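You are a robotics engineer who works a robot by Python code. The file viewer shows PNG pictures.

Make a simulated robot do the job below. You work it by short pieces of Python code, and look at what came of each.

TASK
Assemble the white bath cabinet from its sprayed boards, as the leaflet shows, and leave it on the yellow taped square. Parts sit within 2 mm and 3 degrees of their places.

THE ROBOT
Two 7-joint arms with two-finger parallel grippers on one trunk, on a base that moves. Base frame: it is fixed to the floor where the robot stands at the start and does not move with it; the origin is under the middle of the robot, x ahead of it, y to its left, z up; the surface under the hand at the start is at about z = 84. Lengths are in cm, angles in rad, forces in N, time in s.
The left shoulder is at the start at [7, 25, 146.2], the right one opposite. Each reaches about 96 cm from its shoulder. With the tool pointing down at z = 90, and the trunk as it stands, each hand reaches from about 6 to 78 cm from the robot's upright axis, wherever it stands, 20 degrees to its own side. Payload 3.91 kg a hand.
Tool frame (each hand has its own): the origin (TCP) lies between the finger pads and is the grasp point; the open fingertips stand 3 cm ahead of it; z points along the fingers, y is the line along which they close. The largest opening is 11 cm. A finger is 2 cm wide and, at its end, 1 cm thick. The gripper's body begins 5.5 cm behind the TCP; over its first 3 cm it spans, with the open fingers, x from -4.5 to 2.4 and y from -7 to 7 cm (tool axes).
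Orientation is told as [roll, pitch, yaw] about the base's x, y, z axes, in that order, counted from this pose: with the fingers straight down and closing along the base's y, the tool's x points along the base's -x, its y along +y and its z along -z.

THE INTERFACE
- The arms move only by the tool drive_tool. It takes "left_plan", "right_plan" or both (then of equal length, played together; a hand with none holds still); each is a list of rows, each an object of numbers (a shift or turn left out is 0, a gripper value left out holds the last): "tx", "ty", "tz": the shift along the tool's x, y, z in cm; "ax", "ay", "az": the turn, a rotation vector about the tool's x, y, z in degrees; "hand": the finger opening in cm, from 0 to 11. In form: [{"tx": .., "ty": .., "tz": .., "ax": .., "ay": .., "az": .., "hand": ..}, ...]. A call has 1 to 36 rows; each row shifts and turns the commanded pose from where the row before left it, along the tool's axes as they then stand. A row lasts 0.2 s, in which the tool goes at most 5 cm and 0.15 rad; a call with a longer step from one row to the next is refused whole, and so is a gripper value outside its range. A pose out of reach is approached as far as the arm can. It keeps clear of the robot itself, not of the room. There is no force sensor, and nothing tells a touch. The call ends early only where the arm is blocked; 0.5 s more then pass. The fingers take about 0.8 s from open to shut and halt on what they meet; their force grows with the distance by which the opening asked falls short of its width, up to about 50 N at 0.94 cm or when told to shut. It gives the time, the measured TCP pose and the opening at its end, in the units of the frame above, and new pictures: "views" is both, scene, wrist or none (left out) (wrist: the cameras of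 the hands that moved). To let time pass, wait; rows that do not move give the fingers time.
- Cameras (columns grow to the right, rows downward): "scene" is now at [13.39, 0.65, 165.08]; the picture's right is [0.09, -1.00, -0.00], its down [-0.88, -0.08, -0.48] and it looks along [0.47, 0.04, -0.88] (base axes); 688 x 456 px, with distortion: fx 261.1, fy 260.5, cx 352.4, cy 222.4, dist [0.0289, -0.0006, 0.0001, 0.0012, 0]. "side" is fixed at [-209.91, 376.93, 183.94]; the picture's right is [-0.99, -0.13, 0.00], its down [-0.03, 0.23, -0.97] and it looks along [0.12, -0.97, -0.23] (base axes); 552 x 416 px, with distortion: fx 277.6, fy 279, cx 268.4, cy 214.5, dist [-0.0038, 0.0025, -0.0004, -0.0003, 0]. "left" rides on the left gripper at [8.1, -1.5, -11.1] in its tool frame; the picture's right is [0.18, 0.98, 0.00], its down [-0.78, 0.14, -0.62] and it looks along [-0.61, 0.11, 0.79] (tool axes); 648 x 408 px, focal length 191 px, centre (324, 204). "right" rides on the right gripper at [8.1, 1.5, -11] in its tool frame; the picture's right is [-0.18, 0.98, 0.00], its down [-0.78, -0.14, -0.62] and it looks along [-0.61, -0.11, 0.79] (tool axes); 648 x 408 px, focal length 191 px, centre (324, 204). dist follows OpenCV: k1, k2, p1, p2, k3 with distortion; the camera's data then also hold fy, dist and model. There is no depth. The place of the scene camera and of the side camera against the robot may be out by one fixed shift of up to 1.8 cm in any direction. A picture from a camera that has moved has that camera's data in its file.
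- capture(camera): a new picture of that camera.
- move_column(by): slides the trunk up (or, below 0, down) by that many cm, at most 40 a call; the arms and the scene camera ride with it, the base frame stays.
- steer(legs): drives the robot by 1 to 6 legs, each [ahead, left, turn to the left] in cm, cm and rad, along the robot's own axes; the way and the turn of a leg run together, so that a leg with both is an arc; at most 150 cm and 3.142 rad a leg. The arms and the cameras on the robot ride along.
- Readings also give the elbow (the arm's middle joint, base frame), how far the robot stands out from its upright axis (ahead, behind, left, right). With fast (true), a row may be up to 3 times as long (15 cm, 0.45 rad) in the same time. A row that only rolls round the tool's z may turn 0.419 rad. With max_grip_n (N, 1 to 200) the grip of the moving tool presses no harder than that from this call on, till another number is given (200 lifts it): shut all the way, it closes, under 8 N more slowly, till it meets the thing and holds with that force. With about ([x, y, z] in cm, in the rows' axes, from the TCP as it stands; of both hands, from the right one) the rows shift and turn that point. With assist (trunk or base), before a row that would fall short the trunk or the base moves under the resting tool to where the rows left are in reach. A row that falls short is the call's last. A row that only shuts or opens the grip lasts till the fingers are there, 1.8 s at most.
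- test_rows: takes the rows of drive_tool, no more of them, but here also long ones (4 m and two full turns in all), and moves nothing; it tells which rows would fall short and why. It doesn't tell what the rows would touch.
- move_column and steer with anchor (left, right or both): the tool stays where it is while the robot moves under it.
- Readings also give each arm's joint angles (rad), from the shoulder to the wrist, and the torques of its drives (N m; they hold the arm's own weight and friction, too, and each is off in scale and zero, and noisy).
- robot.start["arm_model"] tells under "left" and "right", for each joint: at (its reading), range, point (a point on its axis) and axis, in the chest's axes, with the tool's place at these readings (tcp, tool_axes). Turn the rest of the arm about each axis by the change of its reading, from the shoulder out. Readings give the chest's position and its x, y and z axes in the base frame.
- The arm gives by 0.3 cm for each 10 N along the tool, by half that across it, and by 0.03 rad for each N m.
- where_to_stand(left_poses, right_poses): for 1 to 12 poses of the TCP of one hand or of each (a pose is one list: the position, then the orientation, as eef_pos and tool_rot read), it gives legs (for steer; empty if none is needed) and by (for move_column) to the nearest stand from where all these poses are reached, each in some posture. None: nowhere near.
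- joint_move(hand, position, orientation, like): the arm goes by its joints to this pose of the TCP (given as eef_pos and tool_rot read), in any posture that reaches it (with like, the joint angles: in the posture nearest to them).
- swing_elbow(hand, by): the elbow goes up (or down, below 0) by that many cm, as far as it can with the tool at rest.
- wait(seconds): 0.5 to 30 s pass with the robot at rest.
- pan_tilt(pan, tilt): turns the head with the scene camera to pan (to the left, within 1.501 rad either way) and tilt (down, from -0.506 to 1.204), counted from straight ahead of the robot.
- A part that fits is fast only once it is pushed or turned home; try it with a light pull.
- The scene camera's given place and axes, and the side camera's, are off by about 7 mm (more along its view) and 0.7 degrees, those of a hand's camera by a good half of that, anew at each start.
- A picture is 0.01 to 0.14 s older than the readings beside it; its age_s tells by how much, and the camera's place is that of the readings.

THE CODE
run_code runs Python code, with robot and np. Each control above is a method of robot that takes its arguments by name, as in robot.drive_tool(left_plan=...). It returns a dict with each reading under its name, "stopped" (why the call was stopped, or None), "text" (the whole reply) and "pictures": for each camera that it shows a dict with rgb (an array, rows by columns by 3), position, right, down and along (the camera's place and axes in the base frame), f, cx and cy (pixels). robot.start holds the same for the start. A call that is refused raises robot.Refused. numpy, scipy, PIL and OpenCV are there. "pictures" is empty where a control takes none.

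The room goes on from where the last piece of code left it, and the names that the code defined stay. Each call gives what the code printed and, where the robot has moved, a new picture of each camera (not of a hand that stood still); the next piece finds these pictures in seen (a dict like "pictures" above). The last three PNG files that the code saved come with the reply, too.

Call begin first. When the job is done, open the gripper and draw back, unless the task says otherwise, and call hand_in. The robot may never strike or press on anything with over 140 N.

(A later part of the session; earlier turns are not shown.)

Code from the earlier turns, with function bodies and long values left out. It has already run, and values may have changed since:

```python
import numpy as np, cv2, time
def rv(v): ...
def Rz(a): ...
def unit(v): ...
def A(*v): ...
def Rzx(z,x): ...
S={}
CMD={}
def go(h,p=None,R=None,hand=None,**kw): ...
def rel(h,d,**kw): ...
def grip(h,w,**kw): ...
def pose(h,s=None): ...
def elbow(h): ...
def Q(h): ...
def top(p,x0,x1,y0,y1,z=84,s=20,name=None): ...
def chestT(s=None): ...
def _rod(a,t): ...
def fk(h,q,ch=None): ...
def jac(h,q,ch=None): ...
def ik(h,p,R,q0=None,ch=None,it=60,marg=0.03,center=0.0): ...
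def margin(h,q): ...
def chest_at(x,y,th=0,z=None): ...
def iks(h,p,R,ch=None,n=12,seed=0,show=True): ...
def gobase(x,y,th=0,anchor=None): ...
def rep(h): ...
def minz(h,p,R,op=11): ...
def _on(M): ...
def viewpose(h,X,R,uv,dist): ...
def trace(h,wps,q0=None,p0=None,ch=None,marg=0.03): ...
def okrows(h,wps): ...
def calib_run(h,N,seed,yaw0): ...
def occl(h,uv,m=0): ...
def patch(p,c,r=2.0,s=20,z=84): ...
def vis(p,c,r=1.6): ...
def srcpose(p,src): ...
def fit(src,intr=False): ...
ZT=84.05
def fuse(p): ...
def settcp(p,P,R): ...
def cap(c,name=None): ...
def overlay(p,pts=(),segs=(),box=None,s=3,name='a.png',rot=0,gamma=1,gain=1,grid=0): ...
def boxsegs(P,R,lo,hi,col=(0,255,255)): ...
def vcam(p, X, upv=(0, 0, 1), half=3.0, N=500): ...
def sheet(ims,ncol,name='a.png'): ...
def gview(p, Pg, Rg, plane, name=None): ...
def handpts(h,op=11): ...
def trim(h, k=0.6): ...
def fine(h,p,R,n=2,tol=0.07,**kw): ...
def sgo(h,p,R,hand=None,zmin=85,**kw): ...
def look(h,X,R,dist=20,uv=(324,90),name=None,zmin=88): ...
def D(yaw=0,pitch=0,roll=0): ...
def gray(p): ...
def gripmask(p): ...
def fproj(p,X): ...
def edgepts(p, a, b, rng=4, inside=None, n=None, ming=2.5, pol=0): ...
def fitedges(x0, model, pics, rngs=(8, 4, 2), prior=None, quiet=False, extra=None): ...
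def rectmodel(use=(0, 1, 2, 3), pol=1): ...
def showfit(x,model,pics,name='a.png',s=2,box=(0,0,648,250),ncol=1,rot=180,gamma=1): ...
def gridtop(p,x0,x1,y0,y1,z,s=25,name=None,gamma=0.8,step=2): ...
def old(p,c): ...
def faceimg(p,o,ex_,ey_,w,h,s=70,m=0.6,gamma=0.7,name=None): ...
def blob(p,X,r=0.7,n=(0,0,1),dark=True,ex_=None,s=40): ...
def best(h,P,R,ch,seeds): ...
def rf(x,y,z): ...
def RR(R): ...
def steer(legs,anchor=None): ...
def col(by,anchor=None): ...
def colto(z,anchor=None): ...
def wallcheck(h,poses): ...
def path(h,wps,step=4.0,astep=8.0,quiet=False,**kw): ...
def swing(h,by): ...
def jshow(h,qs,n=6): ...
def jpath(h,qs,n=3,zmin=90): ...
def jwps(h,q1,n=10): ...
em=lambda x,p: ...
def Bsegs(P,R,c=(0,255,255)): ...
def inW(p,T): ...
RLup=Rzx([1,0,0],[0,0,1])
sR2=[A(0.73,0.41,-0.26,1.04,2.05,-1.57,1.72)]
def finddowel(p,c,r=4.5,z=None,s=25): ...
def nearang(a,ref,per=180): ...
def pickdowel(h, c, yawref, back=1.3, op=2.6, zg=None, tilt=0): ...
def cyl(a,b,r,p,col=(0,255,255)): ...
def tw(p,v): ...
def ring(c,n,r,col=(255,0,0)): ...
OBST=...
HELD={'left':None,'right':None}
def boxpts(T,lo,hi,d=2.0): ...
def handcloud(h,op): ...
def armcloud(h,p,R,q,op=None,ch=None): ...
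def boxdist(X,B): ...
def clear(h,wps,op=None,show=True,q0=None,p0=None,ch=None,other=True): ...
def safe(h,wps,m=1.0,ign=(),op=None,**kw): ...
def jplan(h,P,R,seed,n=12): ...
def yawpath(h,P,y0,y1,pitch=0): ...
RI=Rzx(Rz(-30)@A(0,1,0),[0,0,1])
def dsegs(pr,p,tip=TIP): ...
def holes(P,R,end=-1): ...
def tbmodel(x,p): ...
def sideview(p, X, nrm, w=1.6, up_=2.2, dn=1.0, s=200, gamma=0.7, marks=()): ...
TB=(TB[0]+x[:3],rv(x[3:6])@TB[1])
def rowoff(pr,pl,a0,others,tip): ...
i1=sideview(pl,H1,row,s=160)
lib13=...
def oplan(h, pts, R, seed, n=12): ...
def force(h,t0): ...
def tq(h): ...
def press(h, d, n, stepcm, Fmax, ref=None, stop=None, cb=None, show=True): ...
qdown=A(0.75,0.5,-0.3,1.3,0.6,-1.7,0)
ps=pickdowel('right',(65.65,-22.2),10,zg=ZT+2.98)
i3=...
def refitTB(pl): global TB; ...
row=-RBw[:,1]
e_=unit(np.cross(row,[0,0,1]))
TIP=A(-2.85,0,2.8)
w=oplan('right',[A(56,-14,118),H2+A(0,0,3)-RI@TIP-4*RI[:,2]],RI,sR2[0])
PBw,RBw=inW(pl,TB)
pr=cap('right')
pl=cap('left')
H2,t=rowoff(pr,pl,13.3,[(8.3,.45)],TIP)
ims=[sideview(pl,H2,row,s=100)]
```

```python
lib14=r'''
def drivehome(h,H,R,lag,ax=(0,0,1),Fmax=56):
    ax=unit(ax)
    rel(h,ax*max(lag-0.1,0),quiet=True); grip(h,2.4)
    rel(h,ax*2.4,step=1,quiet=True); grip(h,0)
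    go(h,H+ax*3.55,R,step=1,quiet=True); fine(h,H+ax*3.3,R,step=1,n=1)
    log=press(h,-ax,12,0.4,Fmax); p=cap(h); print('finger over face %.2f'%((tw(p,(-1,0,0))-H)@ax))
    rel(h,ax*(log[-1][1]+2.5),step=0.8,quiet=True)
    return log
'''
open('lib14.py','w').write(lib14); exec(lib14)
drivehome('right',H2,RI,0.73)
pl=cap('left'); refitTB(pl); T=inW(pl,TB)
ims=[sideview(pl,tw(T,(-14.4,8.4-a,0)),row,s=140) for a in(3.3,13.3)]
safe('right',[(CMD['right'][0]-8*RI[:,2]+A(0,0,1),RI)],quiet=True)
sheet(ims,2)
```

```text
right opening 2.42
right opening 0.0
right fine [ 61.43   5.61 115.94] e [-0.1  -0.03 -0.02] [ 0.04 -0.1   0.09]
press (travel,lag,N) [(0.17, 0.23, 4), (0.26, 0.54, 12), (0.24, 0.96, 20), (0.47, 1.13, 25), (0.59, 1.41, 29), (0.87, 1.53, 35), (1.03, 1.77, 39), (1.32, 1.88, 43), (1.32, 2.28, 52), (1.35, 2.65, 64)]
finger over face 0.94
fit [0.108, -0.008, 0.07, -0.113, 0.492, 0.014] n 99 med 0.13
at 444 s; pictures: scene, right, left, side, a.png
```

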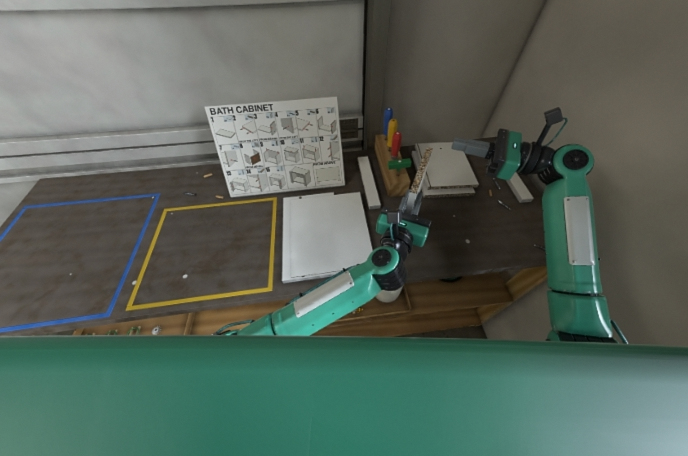

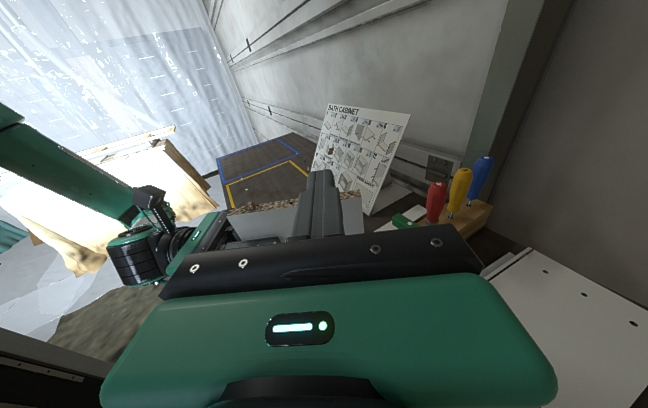

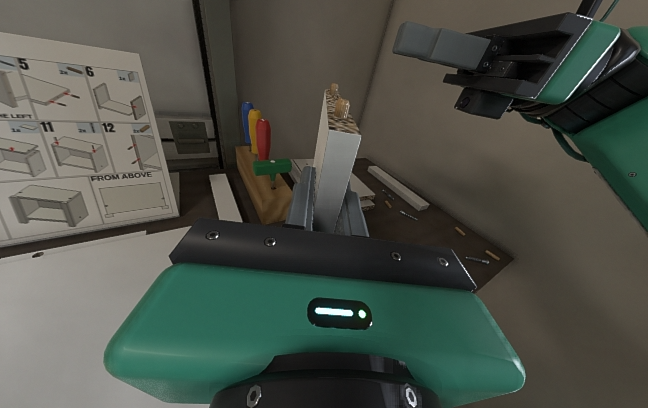

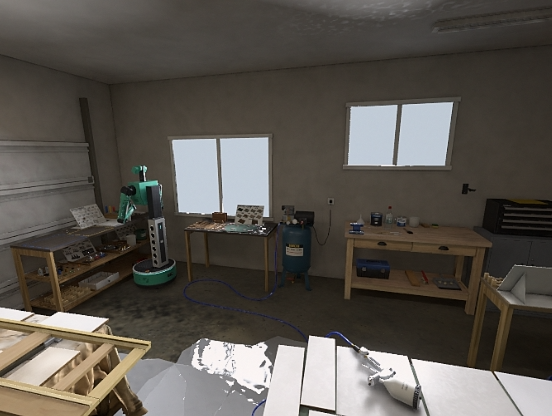

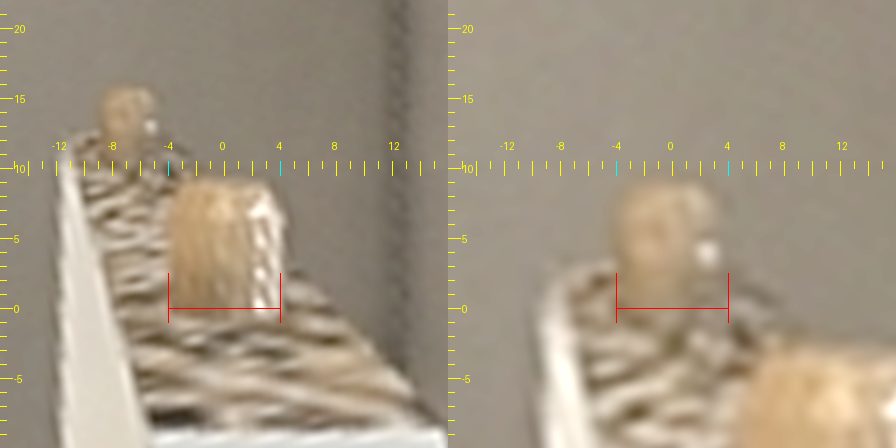

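```python
safe('right',[(A(56,-14,118),RI)],quiet=True)
w=oplan('right',[A(60,-18,112)],D(-5,-45),qdown); safe('right',w,m=2)
rel('left',A(0,0,5),step=1.5,quiet=True)
safe('left',[(A(48,42,113),Rz(-10)@RLup)],astep=5,step=3,ign=())
for cz in [120,126]:
    ch=chest_at(9,28,-10,cz)
    for P,R in [(A(86,-15,90),D(-4.7,-25)),(A(95,-13.5,87),D(-4.7,-40)),(A(68,-11,87),D(-4.7,-40))]:
        m,q=best('right',P,R,ch,[qdown]); print(cz,m,q, None if q is None else fk('right',q,ch)[2][3])
```

```text
right pos [ 60.04 -18.02 112.22] err [ 0.04 -0.02  0.22] aerr [ 0.12  0.42 -0.05] open 0.0 q [ 0.52  0.92 -0.42  1.86  0.73 -1.19  0.46] elb [ 13. -28. 115.]
left pos [ 47.82  42.15 112.99] err [-0.18  0.15 -0.01] aerr [-0.03 -0.03  0.09] open 1.57 q [-0.05  0.66 -0.74  2.44  2.21  1.03  1.21] elb [ 15.  78. 103.]
120 0.7723598904912936 [ 1.12  0.47 -0.96  0.99  0.9  -1.23  0.29] [ 41.41 -19.87 105.19]
120 0.5202431088076401 [ 1.12  0.21 -0.71  0.56  0.65 -0.84  0.1 ] [ 45.91 -10.84 104.28]
120 0.6626706387344239 [ 0.55  0.76 -0.69  1.85  0.52 -1.2   0.65] [ 23.48 -27.01  95.44]
126 0.801884108788018 [ 1.01  0.4  -0.84  0.9   0.79 -1.17  0.23] [ 41.07 -17.45 107.56]
126 0.23156686120057757 [ 1.14  0.1  -0.62  0.27  0.65 -0.66 -0.06] [ 47.39  -7.1  110.95]
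126 0.7504100640114968 [ 0.4   0.64 -0.57  1.76  0.42 -1.13  0.53] [ 21.49 -23.05  96.64]
at 456 s; pictures: scene, right, left, side
```

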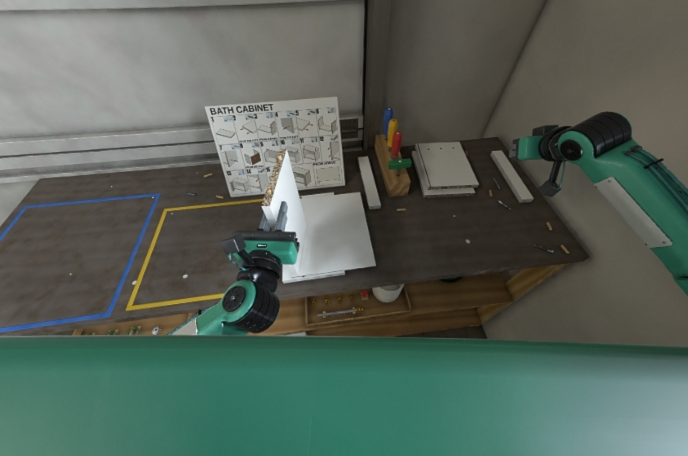

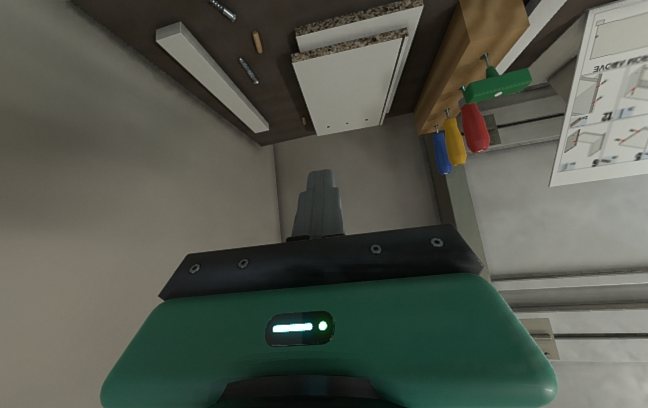

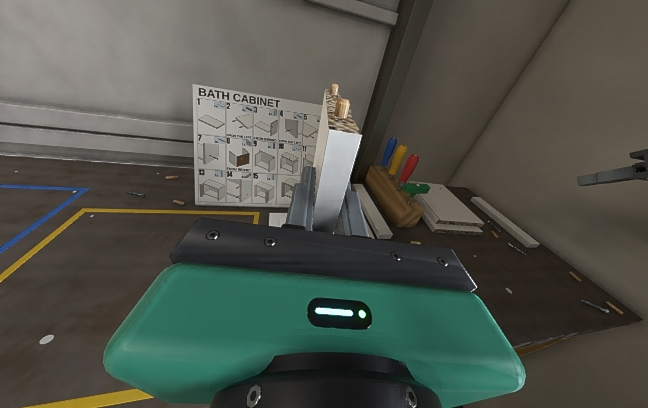

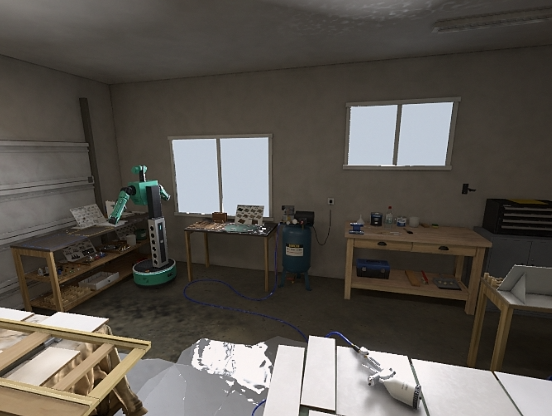

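```python
safe('left',[(rf(52,45,126),RR(Rz(45)@RLup))],astep=5,step=3)
safe('right',[(A(66,-14,120),D(-5,-50))],quiet=True)
colto(122); gobase(9,29,-10); print(pose('left')[0],pose('right')[0],elbow('right'))
w=[(viewpose('right',(84,-15,87),D(-5,-15),(324,75),30),D(-5,-15))]; safe('right',w); p=cap('right')
PS=[5,5,5,1e-3,1e-3,1e-3]
xS=fitedges([85.67,-14.9,-4.7,24.45,18,87.25],rectmodel((0,1,2)),[p],prior=PS,rngs=(8,4,2))
gridtop(p,68,104,-34,4,85.65,22,'a.png');
```

```text
left pos [ 58.06  68.89 125.77] err [-0.11  0.57 -0.23] aerr [-0.32 -0.09  0.3 ] open 1.57 q [ 0.15  0.8  -0.17  2.36  2.58  1.55  1.04] elb [ 21.  82. 108.]
chest z 122.2
baseW [ 9.35 28.81 -9.6 ]
[ 68.03  64.87 112.13] [ 73.98 -18.11 106.21] [ 28.12 -27.75 102.  ]
right pos [ 84.82 -16.28 106.73] err [-0.07 -0.03 -0.13] aerr [-0.03  0.28 -0.03] open 0.0 q [ 1.27  0.4  -0.68  0.95  0.8  -1.71  0.17] elb [ 45. -17. 113.]
fit [85.668, -14.914, -4.849, 24.45, 18.0, 87.25] n 87 med 0.02
at 466 s; pictures: scene, right, left, side, a.png
```

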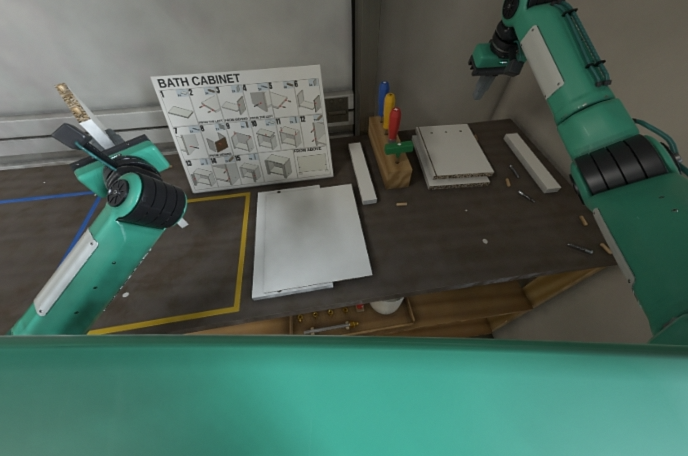

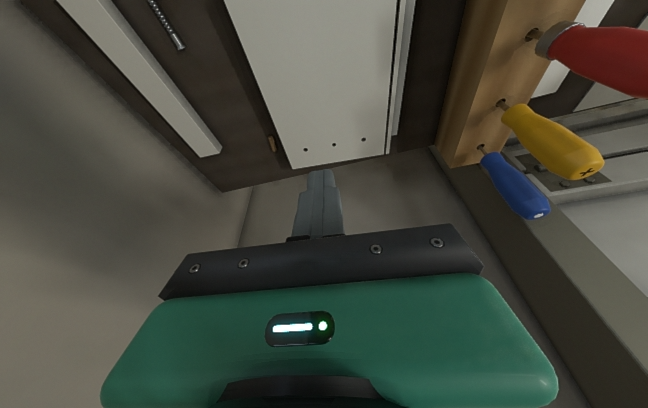

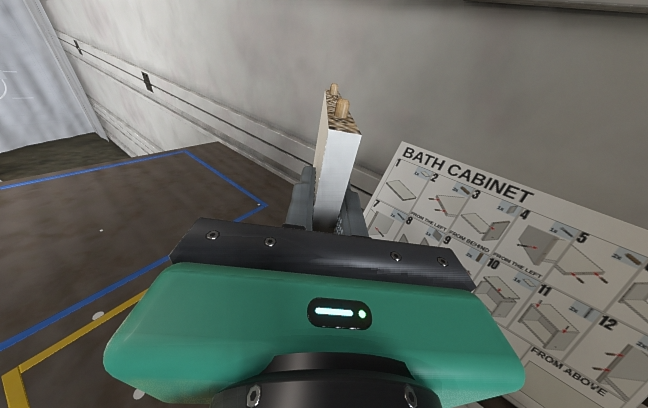

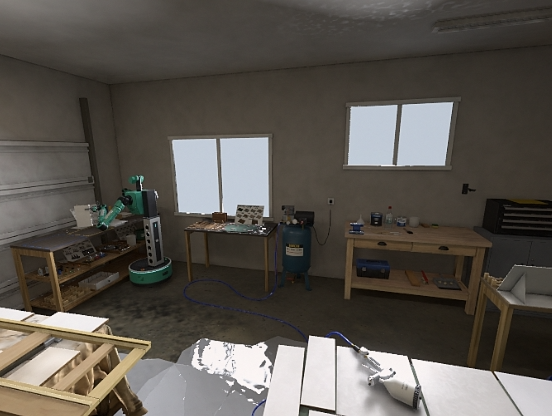

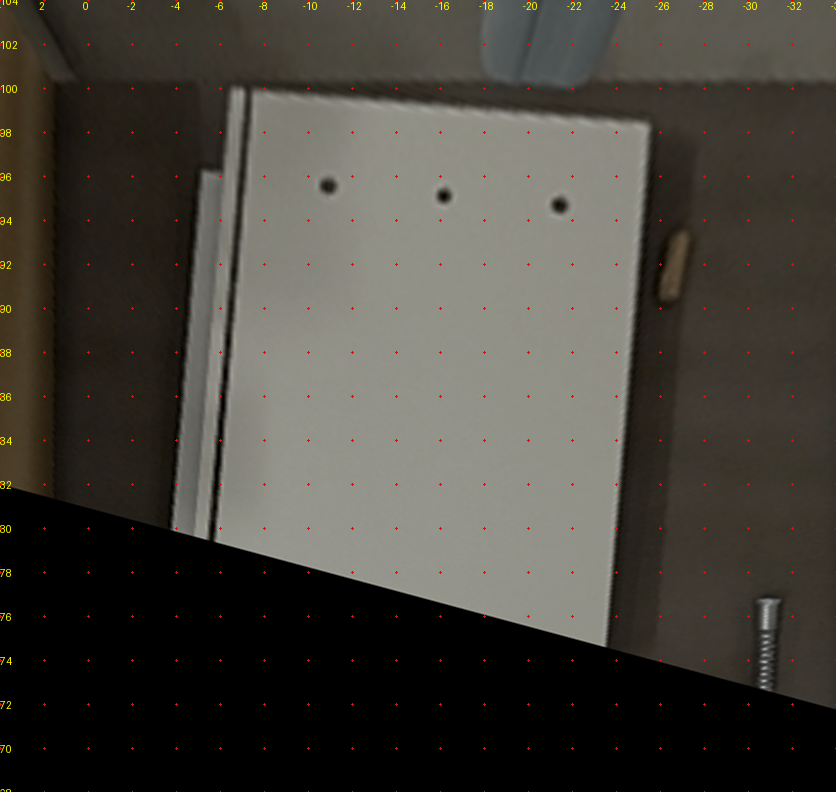

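```python
R=D(-4.8,-12); ax=Rz(-4.8)@A(1,0,0); C=A(xS[0],xS[1],87.25)+1.0*ax
low=R@A(1,0,3)
safe('right',[(C-low+A(0,0,5),R,11)],quiet=True); p=cap('right')
x=fitedges(xS,rectmodel((0,1,2)),[p],prior=PS,rngs=(8,4,2))
fine('right',C-low+A(0,0,0.5),R,step=1.5,n=1)
log=press('right',(0,0,-1),8,0.3,17)
rel('right',-4.5*ax,step=0.5); p=cap('right')
x=fitedges(xS-4.5*A(*ax[:2],0,0,0,0),rectmodel((0,1,2)),[p],prior=PS,rngs=(14,4,2)); print(fitedges.info)
gridtop(p,66,104,-34,4,85.65,18,'a.png');
```

```text
fit [85.609, -14.88, -4.839, 24.45, 18.0, 87.25] n 84 med 0.04
right fine [ 86.83 -14.98  90.86] e [-0.18  0.04 -0.03] [ 0.04 -0.08  0.16]
press (travel,lag,N) [(0.17, 0.13, -7), (0.38, 0.22, -6), (0.61, 0.29, 2), (0.54, 0.66, 11), (0.55, 0.95, 16), (0.57, 1.23, 9)]
right pos [ 82.65 -14.51  90.23] err [0.12 0.14 1.14] aerr [ 0.17 -0.68  0.23] open 11.02 q [ 1.03  0.41 -0.72  0.99  0.77 -1.52  0.2 ] elb [ 41. -17. 104.]
fit [81.203, -14.302, -4.708, 24.45, 18.0, 87.25] n 32 med 0.02
[(0, 2, 32, -0.01)]
at 475 s; pictures: scene, right, left, side, a.png
```

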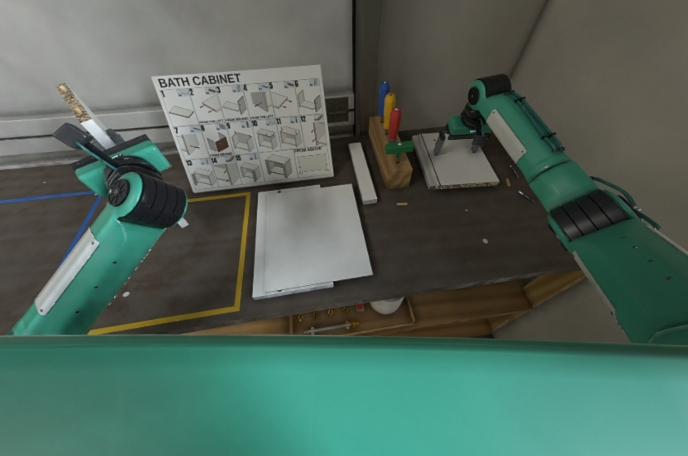

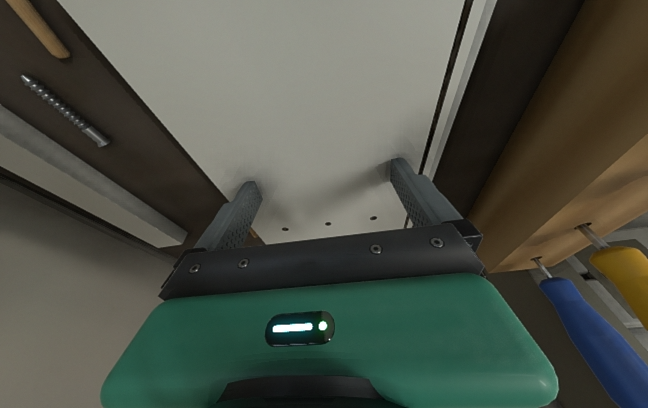

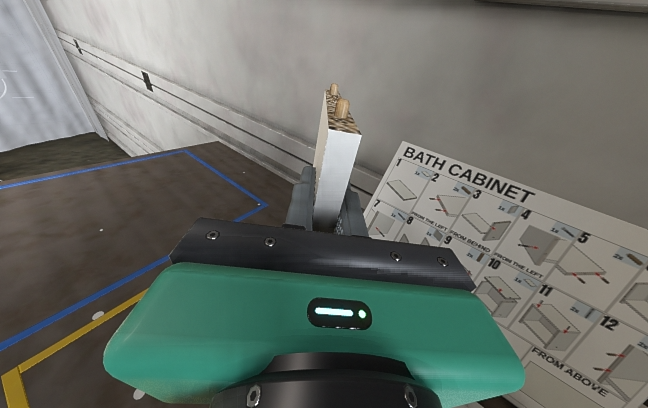

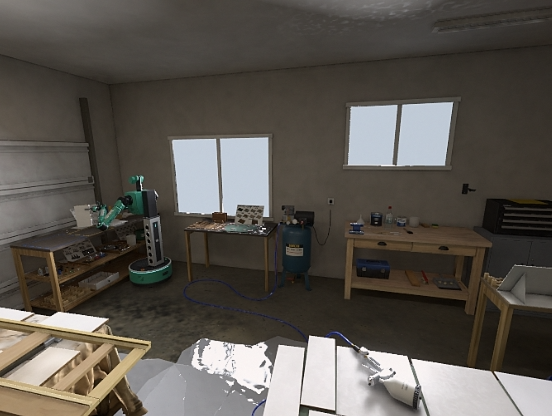

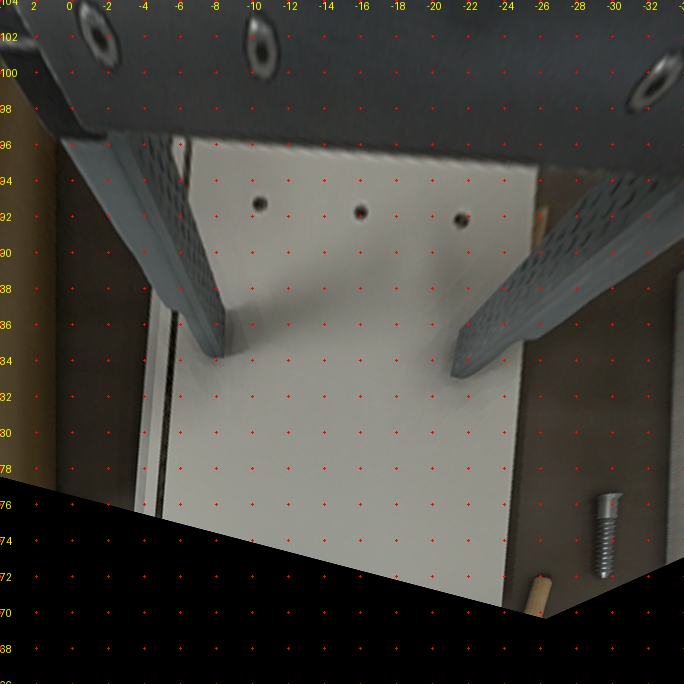

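```python
rel('right',A(0,0,0.25),quiet=True); rel('right',-5*ax,step=0.5,quiet=True); rel('right',A(0,0,4),step=1,quiet=True)
w=[(viewpose('right',(80,-14,87),D(-5,-15),(324,85),31),D(-5,-15))]; safe('right',w); p=cap('right')
xS=fitedges([76.3,-13.9,-4.7,24.45,18,87.25],rectmodel((0,2)),[p],prior=PS,rngs=(10,4,2)); print(fitedges.info)
gridtop(p,62,104,-34,4,85.65,18,'a.png');
```

```text
right pos [ 79.67 -14.73 107.66] err [0.14 0.19 0.23] aerr [0.19 0.26 0.31] open 11.02 q [ 1.18  0.5  -0.65  1.24  0.85 -1.82  0.29] elb [ 42. -21. 110.]
fit [76.29, -14.027, -4.702, 24.45, 18.0, 87.25] n 47 med 0.02
[(0, 1, 47, 0.0)]
at 481 s; pictures: scene, right, left, side, a.png
```

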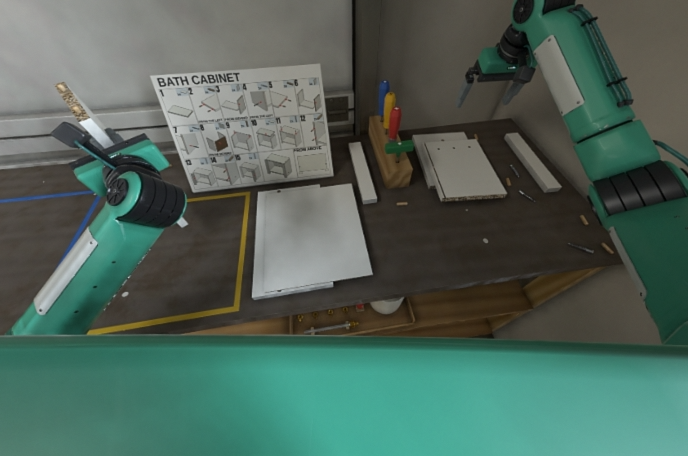

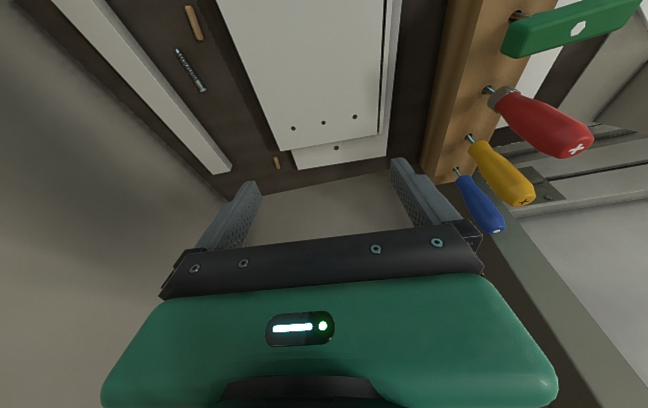

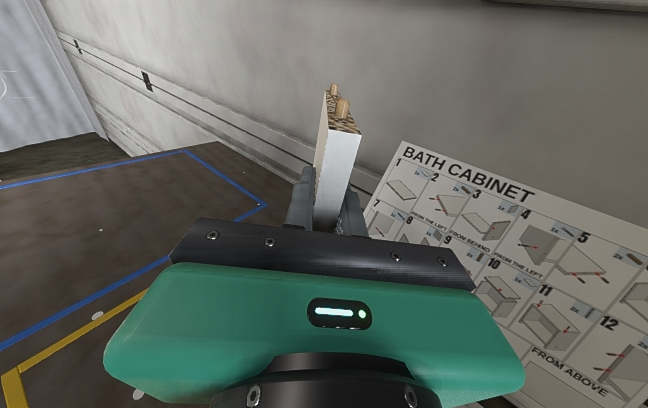

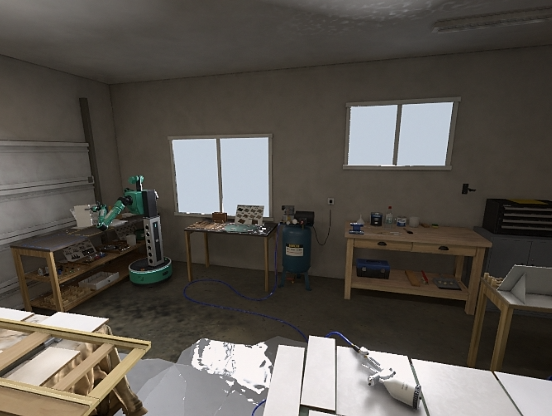

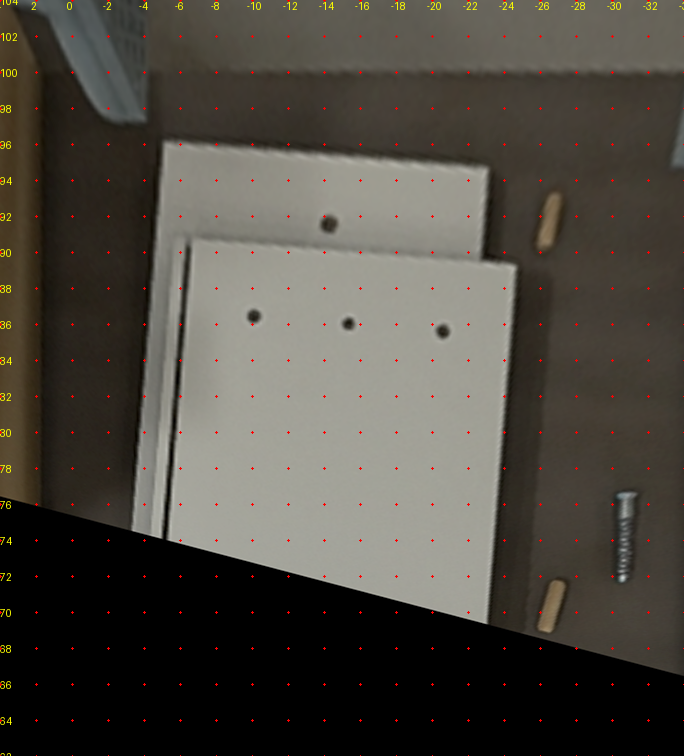

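```python
xL=fitedges([83.4,-13.2,-4.7,24.45,18,85.65],rectmodel((1,3)),[p],prior=PS,rngs=(3,2))
safe('right',[(A(76,-22,106),D(-5,-30))],quiet=True)
gobase(9.3,29,-2)
R=D(xL[2],-35); ax=Rz(xL[2])@A(1,0,0); E=A(xL[0],xL[1],ZT)+12.22*ax
P=E+1.6*ax+A(0,0,0.3)-R@A(1,0,3); print(P,tw((P,R),(-1,0,3)))
safe('right',[(P+A(0,0,5),R)],m=0.5); p=cap('right')
x=fitedges(xL,rectmodel((1,3)),[p],prior=PS,rngs=(4,2)); print(fitedges.info)
showfit(x,rectmodel(),[p],'a.png',s=1.5,box=(100,0,548,260))
```

```text
fit [83.237, -13.068, -4.715, 24.45, 18.0, 85.65] n 100 med 0.02
baseW [ 9.2  28.58 -2.73]
[ 96.11 -14.13  87.38] [ 98.64 -14.34  85.5 ]
right pos [ 96.2  -14.28  92.46] err [ 0.09 -0.15  0.08] aerr [ 0.06  0.1  -0.1 ] open 11.02 q [ 1.07  0.41 -0.6   0.76  0.65 -1.07  0.12] elb [ 48. -13. 106.]
fit [83.235, -13.229, -4.653, 24.45, 18.0, 85.65] n 56 med 0.02
[(0, 0, 44, 0.0), (0, 1, 12, 0.0)]
at 485 s; pictures: scene, right, left, side, a.png
```

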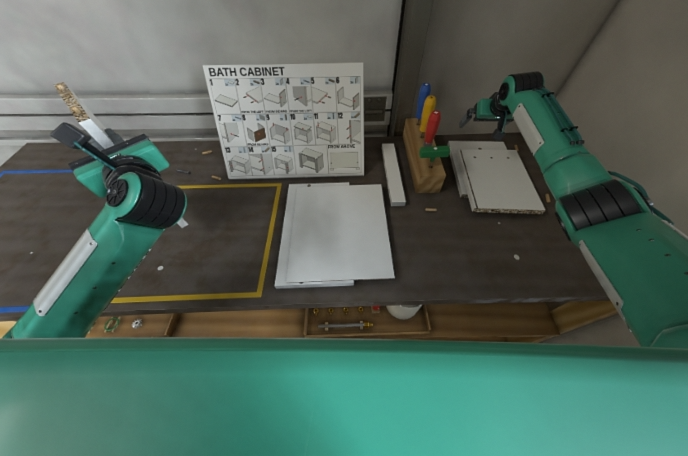

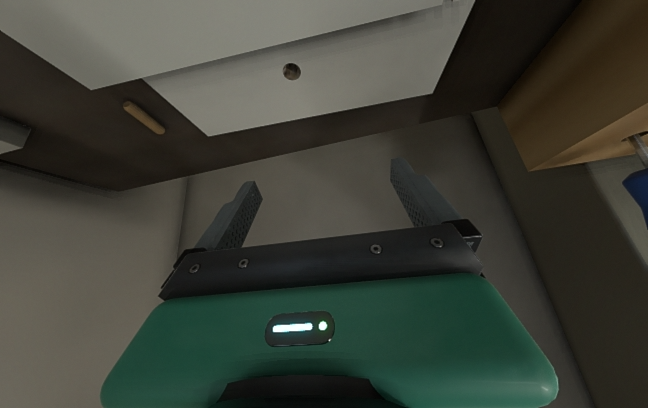

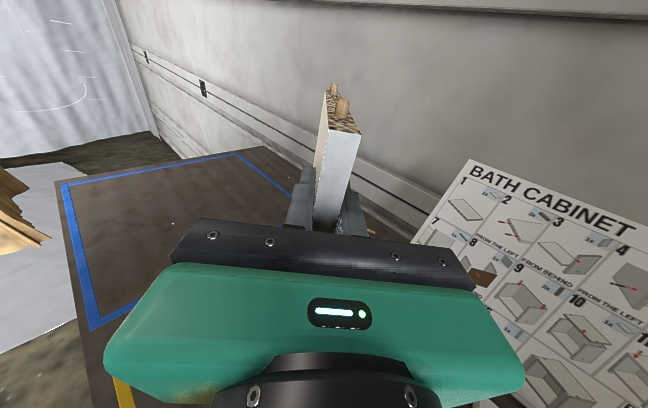

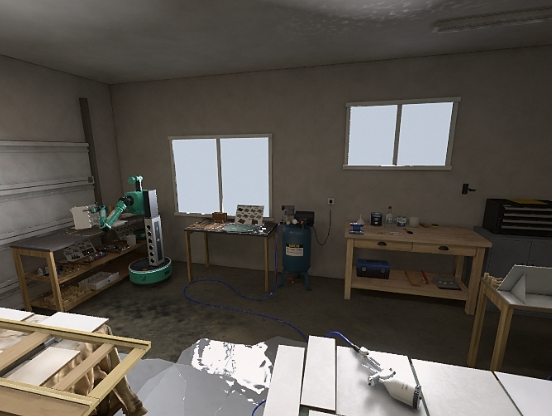

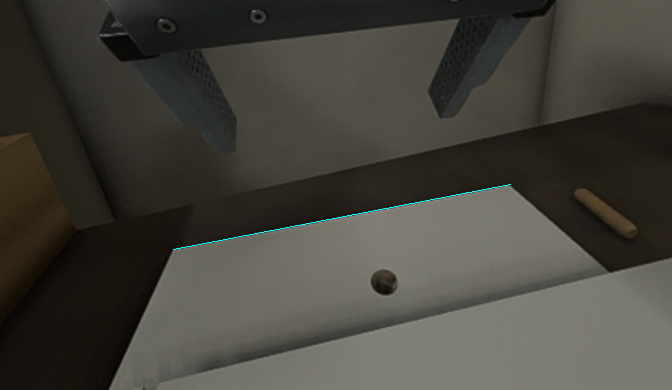

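```python
go('right',P,R,step=1.2)
go('right',P-14*ax,R,step=0.8); p=cap('right')
i1=gridtop(p,56,90,-32,4,85.65,14)
x=fitedges(xL-13.35*A(*ax[:2],0,0,0,0),rectmodel((1,3)),[p],prior=PS,rngs=(6,2)); print(fitedges.info)
assert abs(x[0]-(xL[0]-13.3))<1.0 and abs(x[2]-xL[2])<2
d=(x[0]-12.22-43.2); print(d)
go('right',CMD['right'][0]-d*ax,R,step=0.8); p=cap('right')
xL=fitedges(x-d*A(*ax[:2],0,0,0,0),rectmodel((1,3)),[p],prior=PS,rngs=(6,2))
rel('right',0.8*ax+A(0,0,1),quiet=True); rel('right',A(0,0,8),quiet=True)
sheet([i1,gridtop(p,40,74,-32,4,85.65,14)],2)
```

```text
right pos [ 96.13 -14.31  87.26] err [ 0.02 -0.18 -0.12] aerr [-0.04  0.11 -0.11] open 11.02 q [ 1.04  0.38 -0.59  0.66  0.64 -0.96  0.09] elb [ 48. -12. 104.]
right pos [ 82.41 -13.22  87.46] err [ 0.26 -0.24  0.08] aerr [-0.01 -0.12 -0.19] open 11.02 q [ 0.68  0.66 -0.56  1.42  0.62 -1.18  0.4 ] elb [ 36. -22.  98.]
fit [70.344, -12.096, -5.025, 24.45, 18.0, 85.65] n 39 med 0.03
[(0, 0, 29, -0.0), (0, 1, 10, -0.06)]
14.924242092092115
right pos [ 67.13 -11.71  87.58] err [-0.15  0.04  0.2 ] aerr [-0.01 -0.12  0.04] open 11.02 q [ 0.32  0.91 -0.46  1.93  0.6  -1.23  0.64] elb [ 23. -28.  99.]
fit [55.132, -10.793, -4.756, 24.45, 18.0, 85.65] n 39 med 0.02
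at 500 s; pictures: scene, right, left, side, a.png
```

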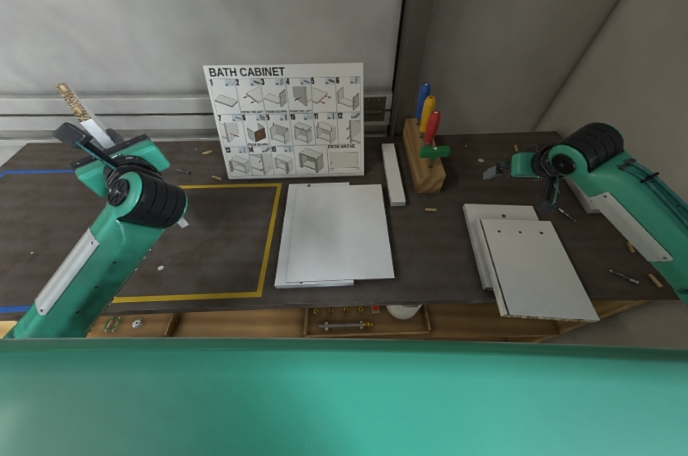

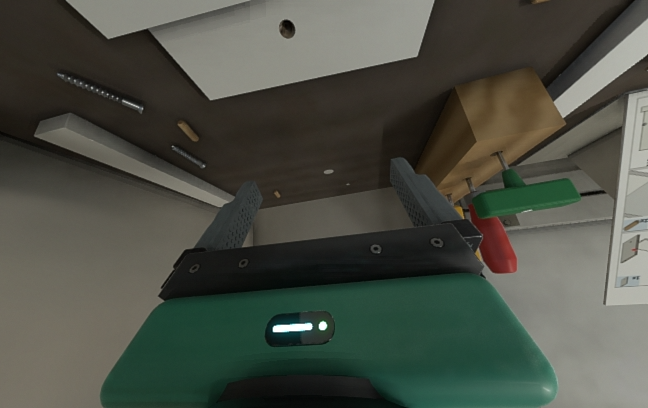

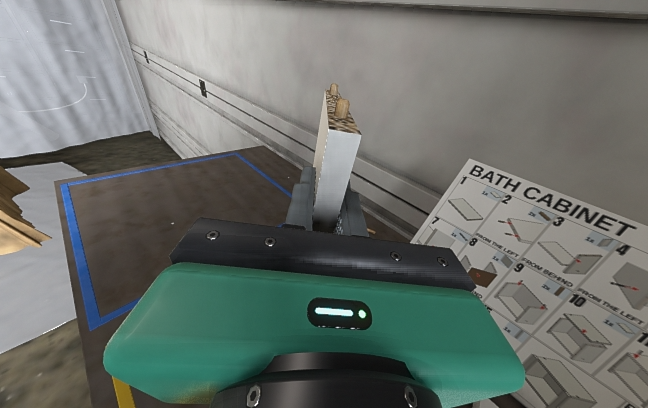

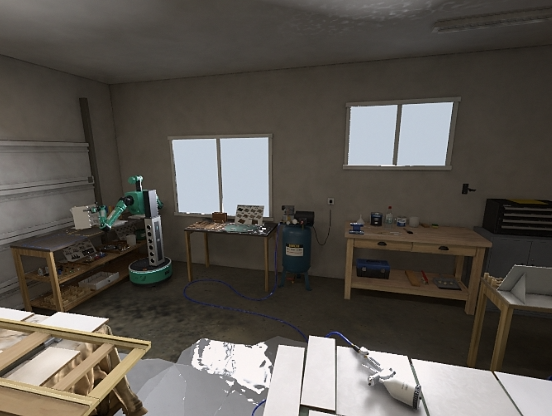

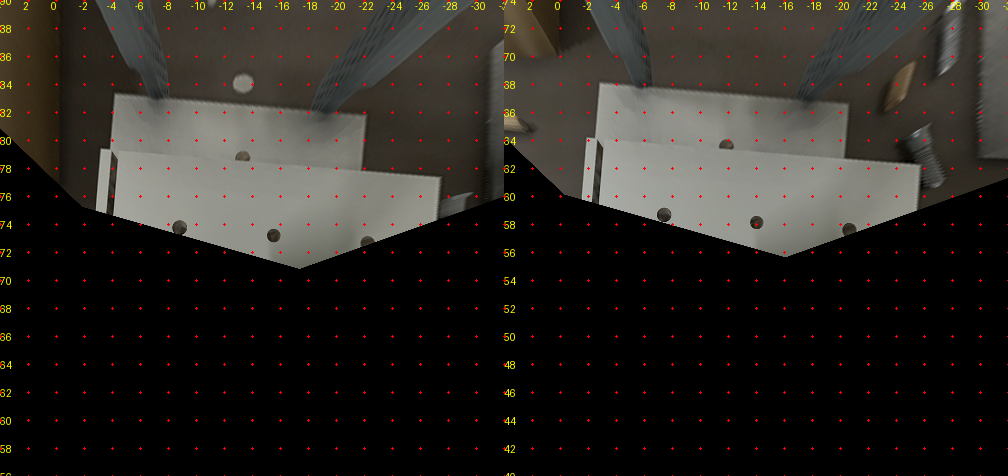

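```python
OBST['stack']=(A(xL[0],xL[1],84),Rz(xL[2]),A(-12.3,-9,0),A(12.3,9,1.65))
seedsR=[A(0.3,0.2,-0.2,1.7,0.3,0.4,1.5),A(0.3,0.2,-0.2,1.7,-1.5,1.0,0),A(0.3,0.2,-0.2,1.7,1.5,-1.0,0),A(0.3,0.2,-0.2,1.7,1.5,1.0,0),A(0.3,0.2,-0.2,1.7,-1.5,-1.0,0)]
zd=Rz(-45)@A(1,0,0)
for sgn in (1,-1):
  Rc=Rzx(zd,sgn*np.cross([0,0,1],zd)); res=[]
  for bx in [-16,-10]:
    for by in [30,38,48]:
      for th in [-30,-15,0]:
        for cz in [122,134]:
          ch=chest_at(bx,by,th,cz); m1=best('right',A(38.8,-3.3,86.45),Rc,ch,seedsR)
          if m1[1] is None: continue
          m2=best('right',A(38.8,-3.3,86.45)-7*zd,Rc,ch,[m1[1]]); res.append((round(min(m1[0],m2[0]),2),bx,by,th,cz,m1[1],fk('right',m1[1],ch)[2][3]))
  print(sgn)
  for r in sorted(res,key=lambda t:-t[0])[:5]: print(r)
```

```text
1
(np.float64(0.65), -10, 48, 0, 134, array([-0.24,  0.25,  0.07,  1.59,  1.6 ,  0.74,  0.31]), array([-10.33,  13.13,  95.94]))
(np.float64(0.64), -10, 48, -15, 134, array([-0.01,  0.24, -0.23,  1.45,  1.6 ,  0.74,  0.27]), array([-10.56,  13.05,  95.06]))
(np.float64(0.63), -16, 48, 0, 134, array([-0.09,  0.23,  0.06,  1.46,  1.6 ,  0.72,  0.28]), array([-10.49,  13.61,  95.17]))
(np.float64(0.61), -10, 38, 0, 134, array([-0.24,  0.22, -0.15,  1.64,  1.61,  0.96,  0.24]), array([-10.15,   4.69,  95.54]))
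(np.float64(0.6), -16, 48, -15, 122, array([ 0.11,  0.2 , -0.18,  1.63,  1.95,  0.73, -0.21]), array([-11.44,  13.05,  83.29]))
-1
(np.float64(0.85), -16, 48, 0, 134, array([-0.04,  0.55, -0.35,  1.46, -1.23, -1.06,  0.36]), array([-8.47,  2.66, 99.59]))
(np.float64(0.84), -10, 48, -15, 134, array([ 0.09,  0.46, -0.56,  1.45, -1.3 , -1.  ,  0.32]), array([-9.38,  4.53, 98.07]))
(np.float64(0.81), -10, 48, 0, 134, array([-0.21,  0.57, -0.29,  1.59, -1.26, -1.08,  0.38]), array([ -8.03,   2.03, 100.33]))
(np.float64(0.8), -16, 48, -15, 134, array([ 0.25,  0.41, -0.64,  1.29, -1.26, -0.99,  0.34]), array([-9.28,  4.85, 98.5 ]))
(np.float64(0.74), -10, 48, -30, 122, array([ 0.33,  0.37, -0.74,  1.61, -1.05, -0.96, -0.05]), array([-11.29,   4.69,  86.78]))
at 500 s; pictures: none, as the robot has not moved
```

```python
colto(132)
safe('right',[(A(66,-10,110),D(-3,-30))],quiet=True)
gobase(-4,36,0)
w=[(viewpose('right',(48,-11,87),D(0,-8),(324,85),33),D(0,-8))]; safe('right',w); p=cap('right')
xS=fitedges([48.6,-11.7,-4.75,24.45,18,87.25],rectmodel((0,2)),[p],prior=PS,rngs=(10,4,2)); print(fitedges.info)
showfit(xS,rectmodel(),[p],'a.png',s=1.5,box=(100,0,548,260))
gobase(-12,46,0); print(pose('right')[0],pose('left')[0])
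zd=Rz(xS[2]-40)@A(1,0,0); Rc=Rzx(zd,-np.cross([0,0,1],zd))
CN=A(xS[0],xS[1],86.45)+Rz(xS[2])@A(-12.22,9,0); Pg=CN+Rz(xS[2])@A(0,-0.6,0)+2.6*zd; print(CN,Pg)
w=oplan('right',[Pg-8*zd+A(0,0,12)],Rc,A(-0.04,0.55,-0.35,1.46,-1.23,-1.06,0.36)); clear('right',w)
safe('right',w+[(Pg-8*zd,Rc,5)],m=2)
```

```text
chest z 131.85
baseW [-3.79 35.81  0.54]
right pos [ 49.78 -12.   108.67] err [ 0.15 -0.08 -0.59] aerr [0.06 0.27 0.2 ] open 11.02 q [ 0.5   1.15 -0.34  1.86  1.21 -1.73  0.41] elb [ 14. -25. 118.]
fit [48.599, -11.724, -4.951, 24.45, 18.0, 87.25] n 57 med 0.04
[(0, 1, 57, 0.0)]
baseW [-11.79  46.06   0.37]
[ 41.47  -2.04 108.76] [ 39.46  92.08 122.07]
[37.2  -1.7  86.45] [38.99 -4.14 86.45]
clear {} ikerr 0.00 marg 0.25 q [ 0.12  1.06 -0.95  2.09 -0.83 -1.74  0.32]
right pos [33.38  1.49 86.28] err [ 0.05 -0.03 -0.17] aerr [-0.05 -0.37  0.01] open 5.01 q [ 0.09  0.89 -1.02  1.76 -0.94 -1.66  0.51] elb [ -1.  -9. 106.]
at 512 s; pictures: scene, right, left, side, a.png
```

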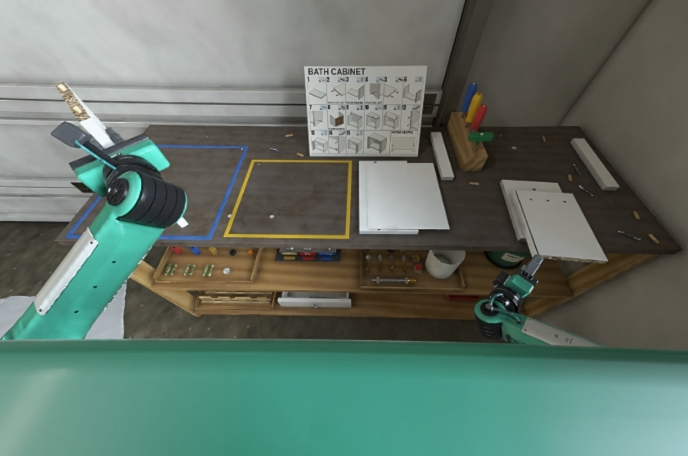

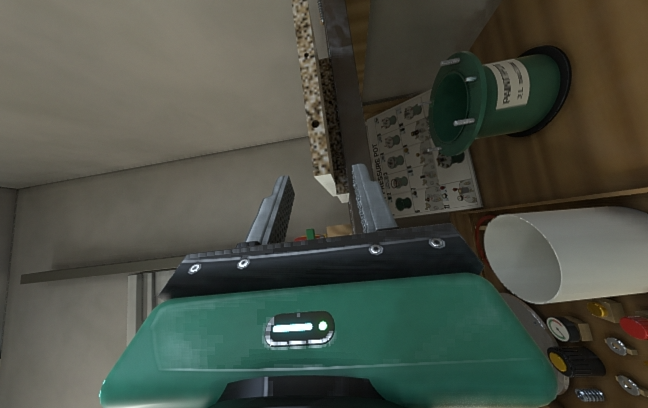

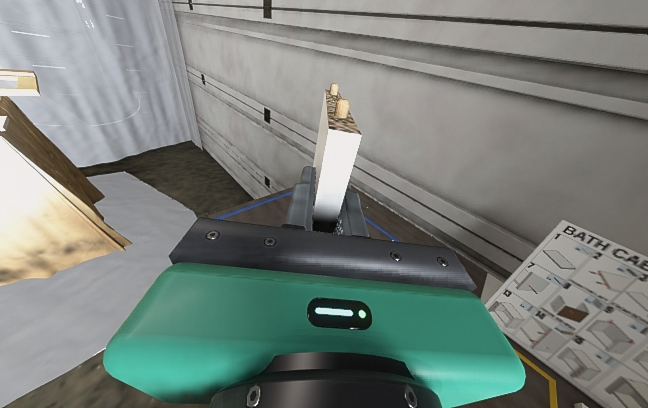

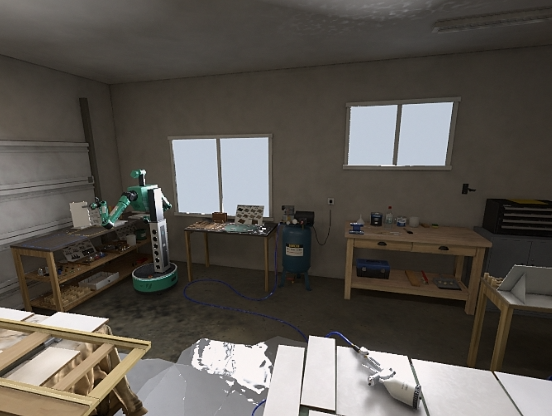

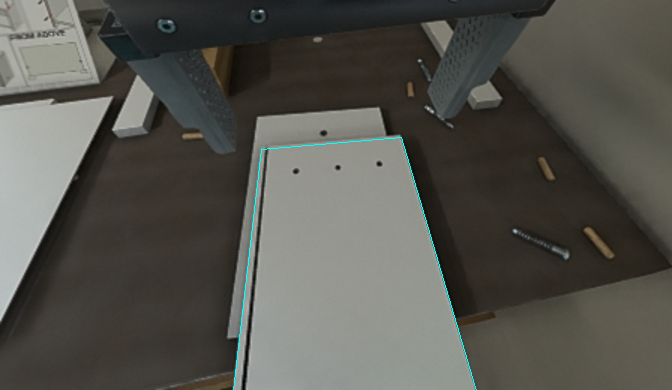

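```python
def Ssegs(P,R,c=(0,255,255)): return boxsegs(P,R,(-.8,-9,-12.22),(.8,9,12.22),c)
RSw=Rz(xS[2])@np.c_[[0,0,1],[0,1,0],[-1,0,0]].astype(float); PSw=A(xS[0],xS[1],86.45)
Pg=Pg-0.3*zd
p=fine('right',Pg-6.5*zd,Rc,hand=3.2,step=1)
i1=overlay(p,segs=Ssegs(PSw,RSw),box=(220,0,420,260),s=2.5,rot=-90,gamma=.7,name=None)
go('right',Pg,Rc,step=1); p=cap('right')
i2=overlay(p,segs=Ssegs(PSw,RSw),box=(220,0,420,260),s=2.5,rot=-90,gamma=.7,name=None)
sheet([i1,i2],2)
```

```text
right fine [34.14  0.66 86.41] e [-0.04 -0.01 -0.04] [-0.11  0.35  0.04]
right pos [38.8  -3.97 86.41] err [ 0.02 -0.04 -0.04] aerr [-0.05  0.44  0.01] open 3.23 q [ 0.16  0.92 -0.97  1.64 -0.87 -1.5   0.54] elb [  1.  -9. 107.]
at 516 s; pictures: scene, right, side, a.png
```

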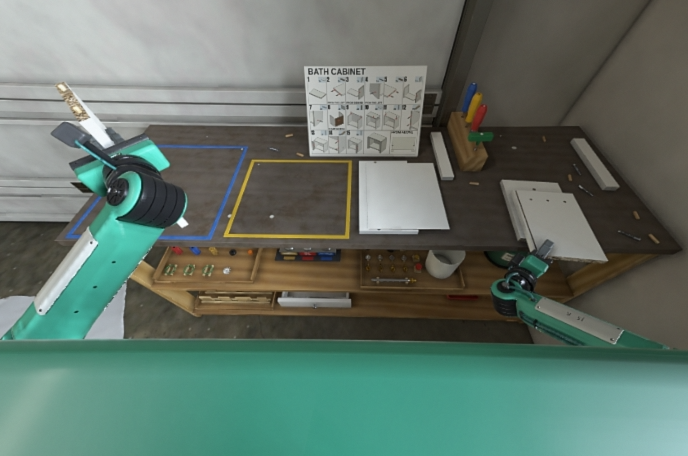

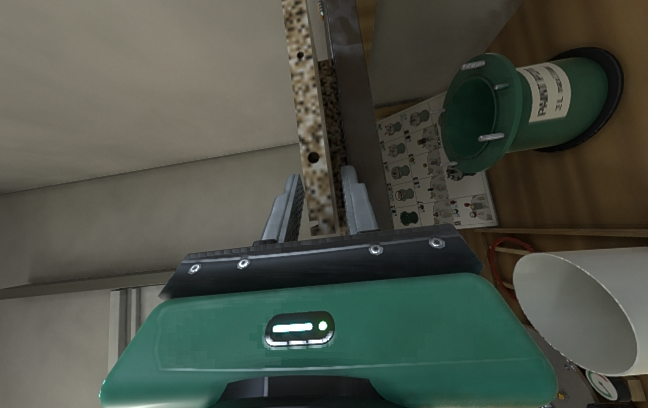

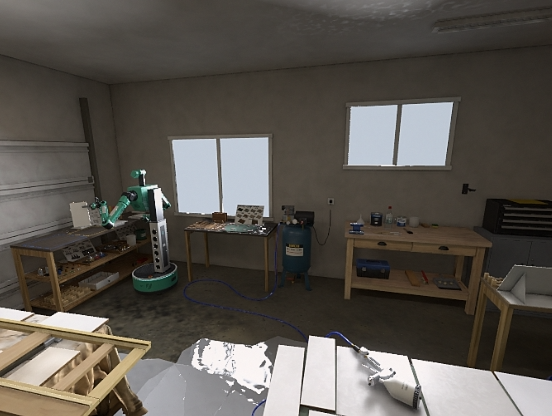

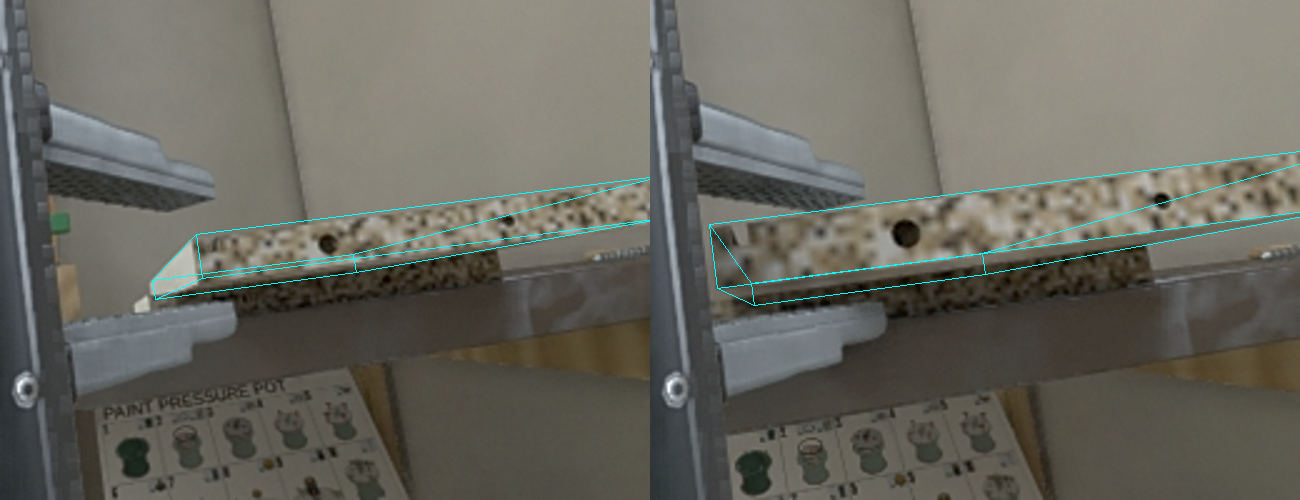

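```python
grip('right',0); p=cap('right'); P_,R_=p['tcp']
TS=(R_.T@(PSw-P_),R_.T@RSw); print(TS)
rel('right',A(0,0,3),step=0.6); p=cap('right')
i1=overlay(p,segs=Ssegs(*inW(p,TS)),box=(220,0,420,260),s=2.5,rot=-90,gamma=.7,name=None)
HELD['right']=boxpts(TS,(-.8,-9,-12.22),(.8,9,12.22))
rel('right',A(0,0,5),step=1.5,quiet=True)
Rp=Rz(90-xS[2])@Rc
w=[(A(38,2,95),Rz(45)@Rc),(A(38,10,95),Rp)]; clear('right',w); print(okrows('right',w))
i1.save('a.png')
```

```text
right opening 1.61
(array([-1.38, -0.12, 12.45]), array([[ 0.  , -0.77,  0.64],
       [-1.  , -0.  ,  0.  ],
       [-0.  , -0.64, -0.77]]))
right pos [38.66 -3.97 89.61] err [-0.12 -0.04  0.16] aerr [ 0.28  0.36 -0.05] open 1.61 q [ 0.15  0.97 -0.94  1.74 -0.84 -1.52  0.49] elb [  0. -11. 109.]
clear {} ikerr 0.00 marg 0.34 q [ 0.45  1.28 -1.27  1.68 -2.52 -0.79  1.93]
(True, 'every row is in reach')
at 520 s; pictures: scene, right, left, side, a.png
```

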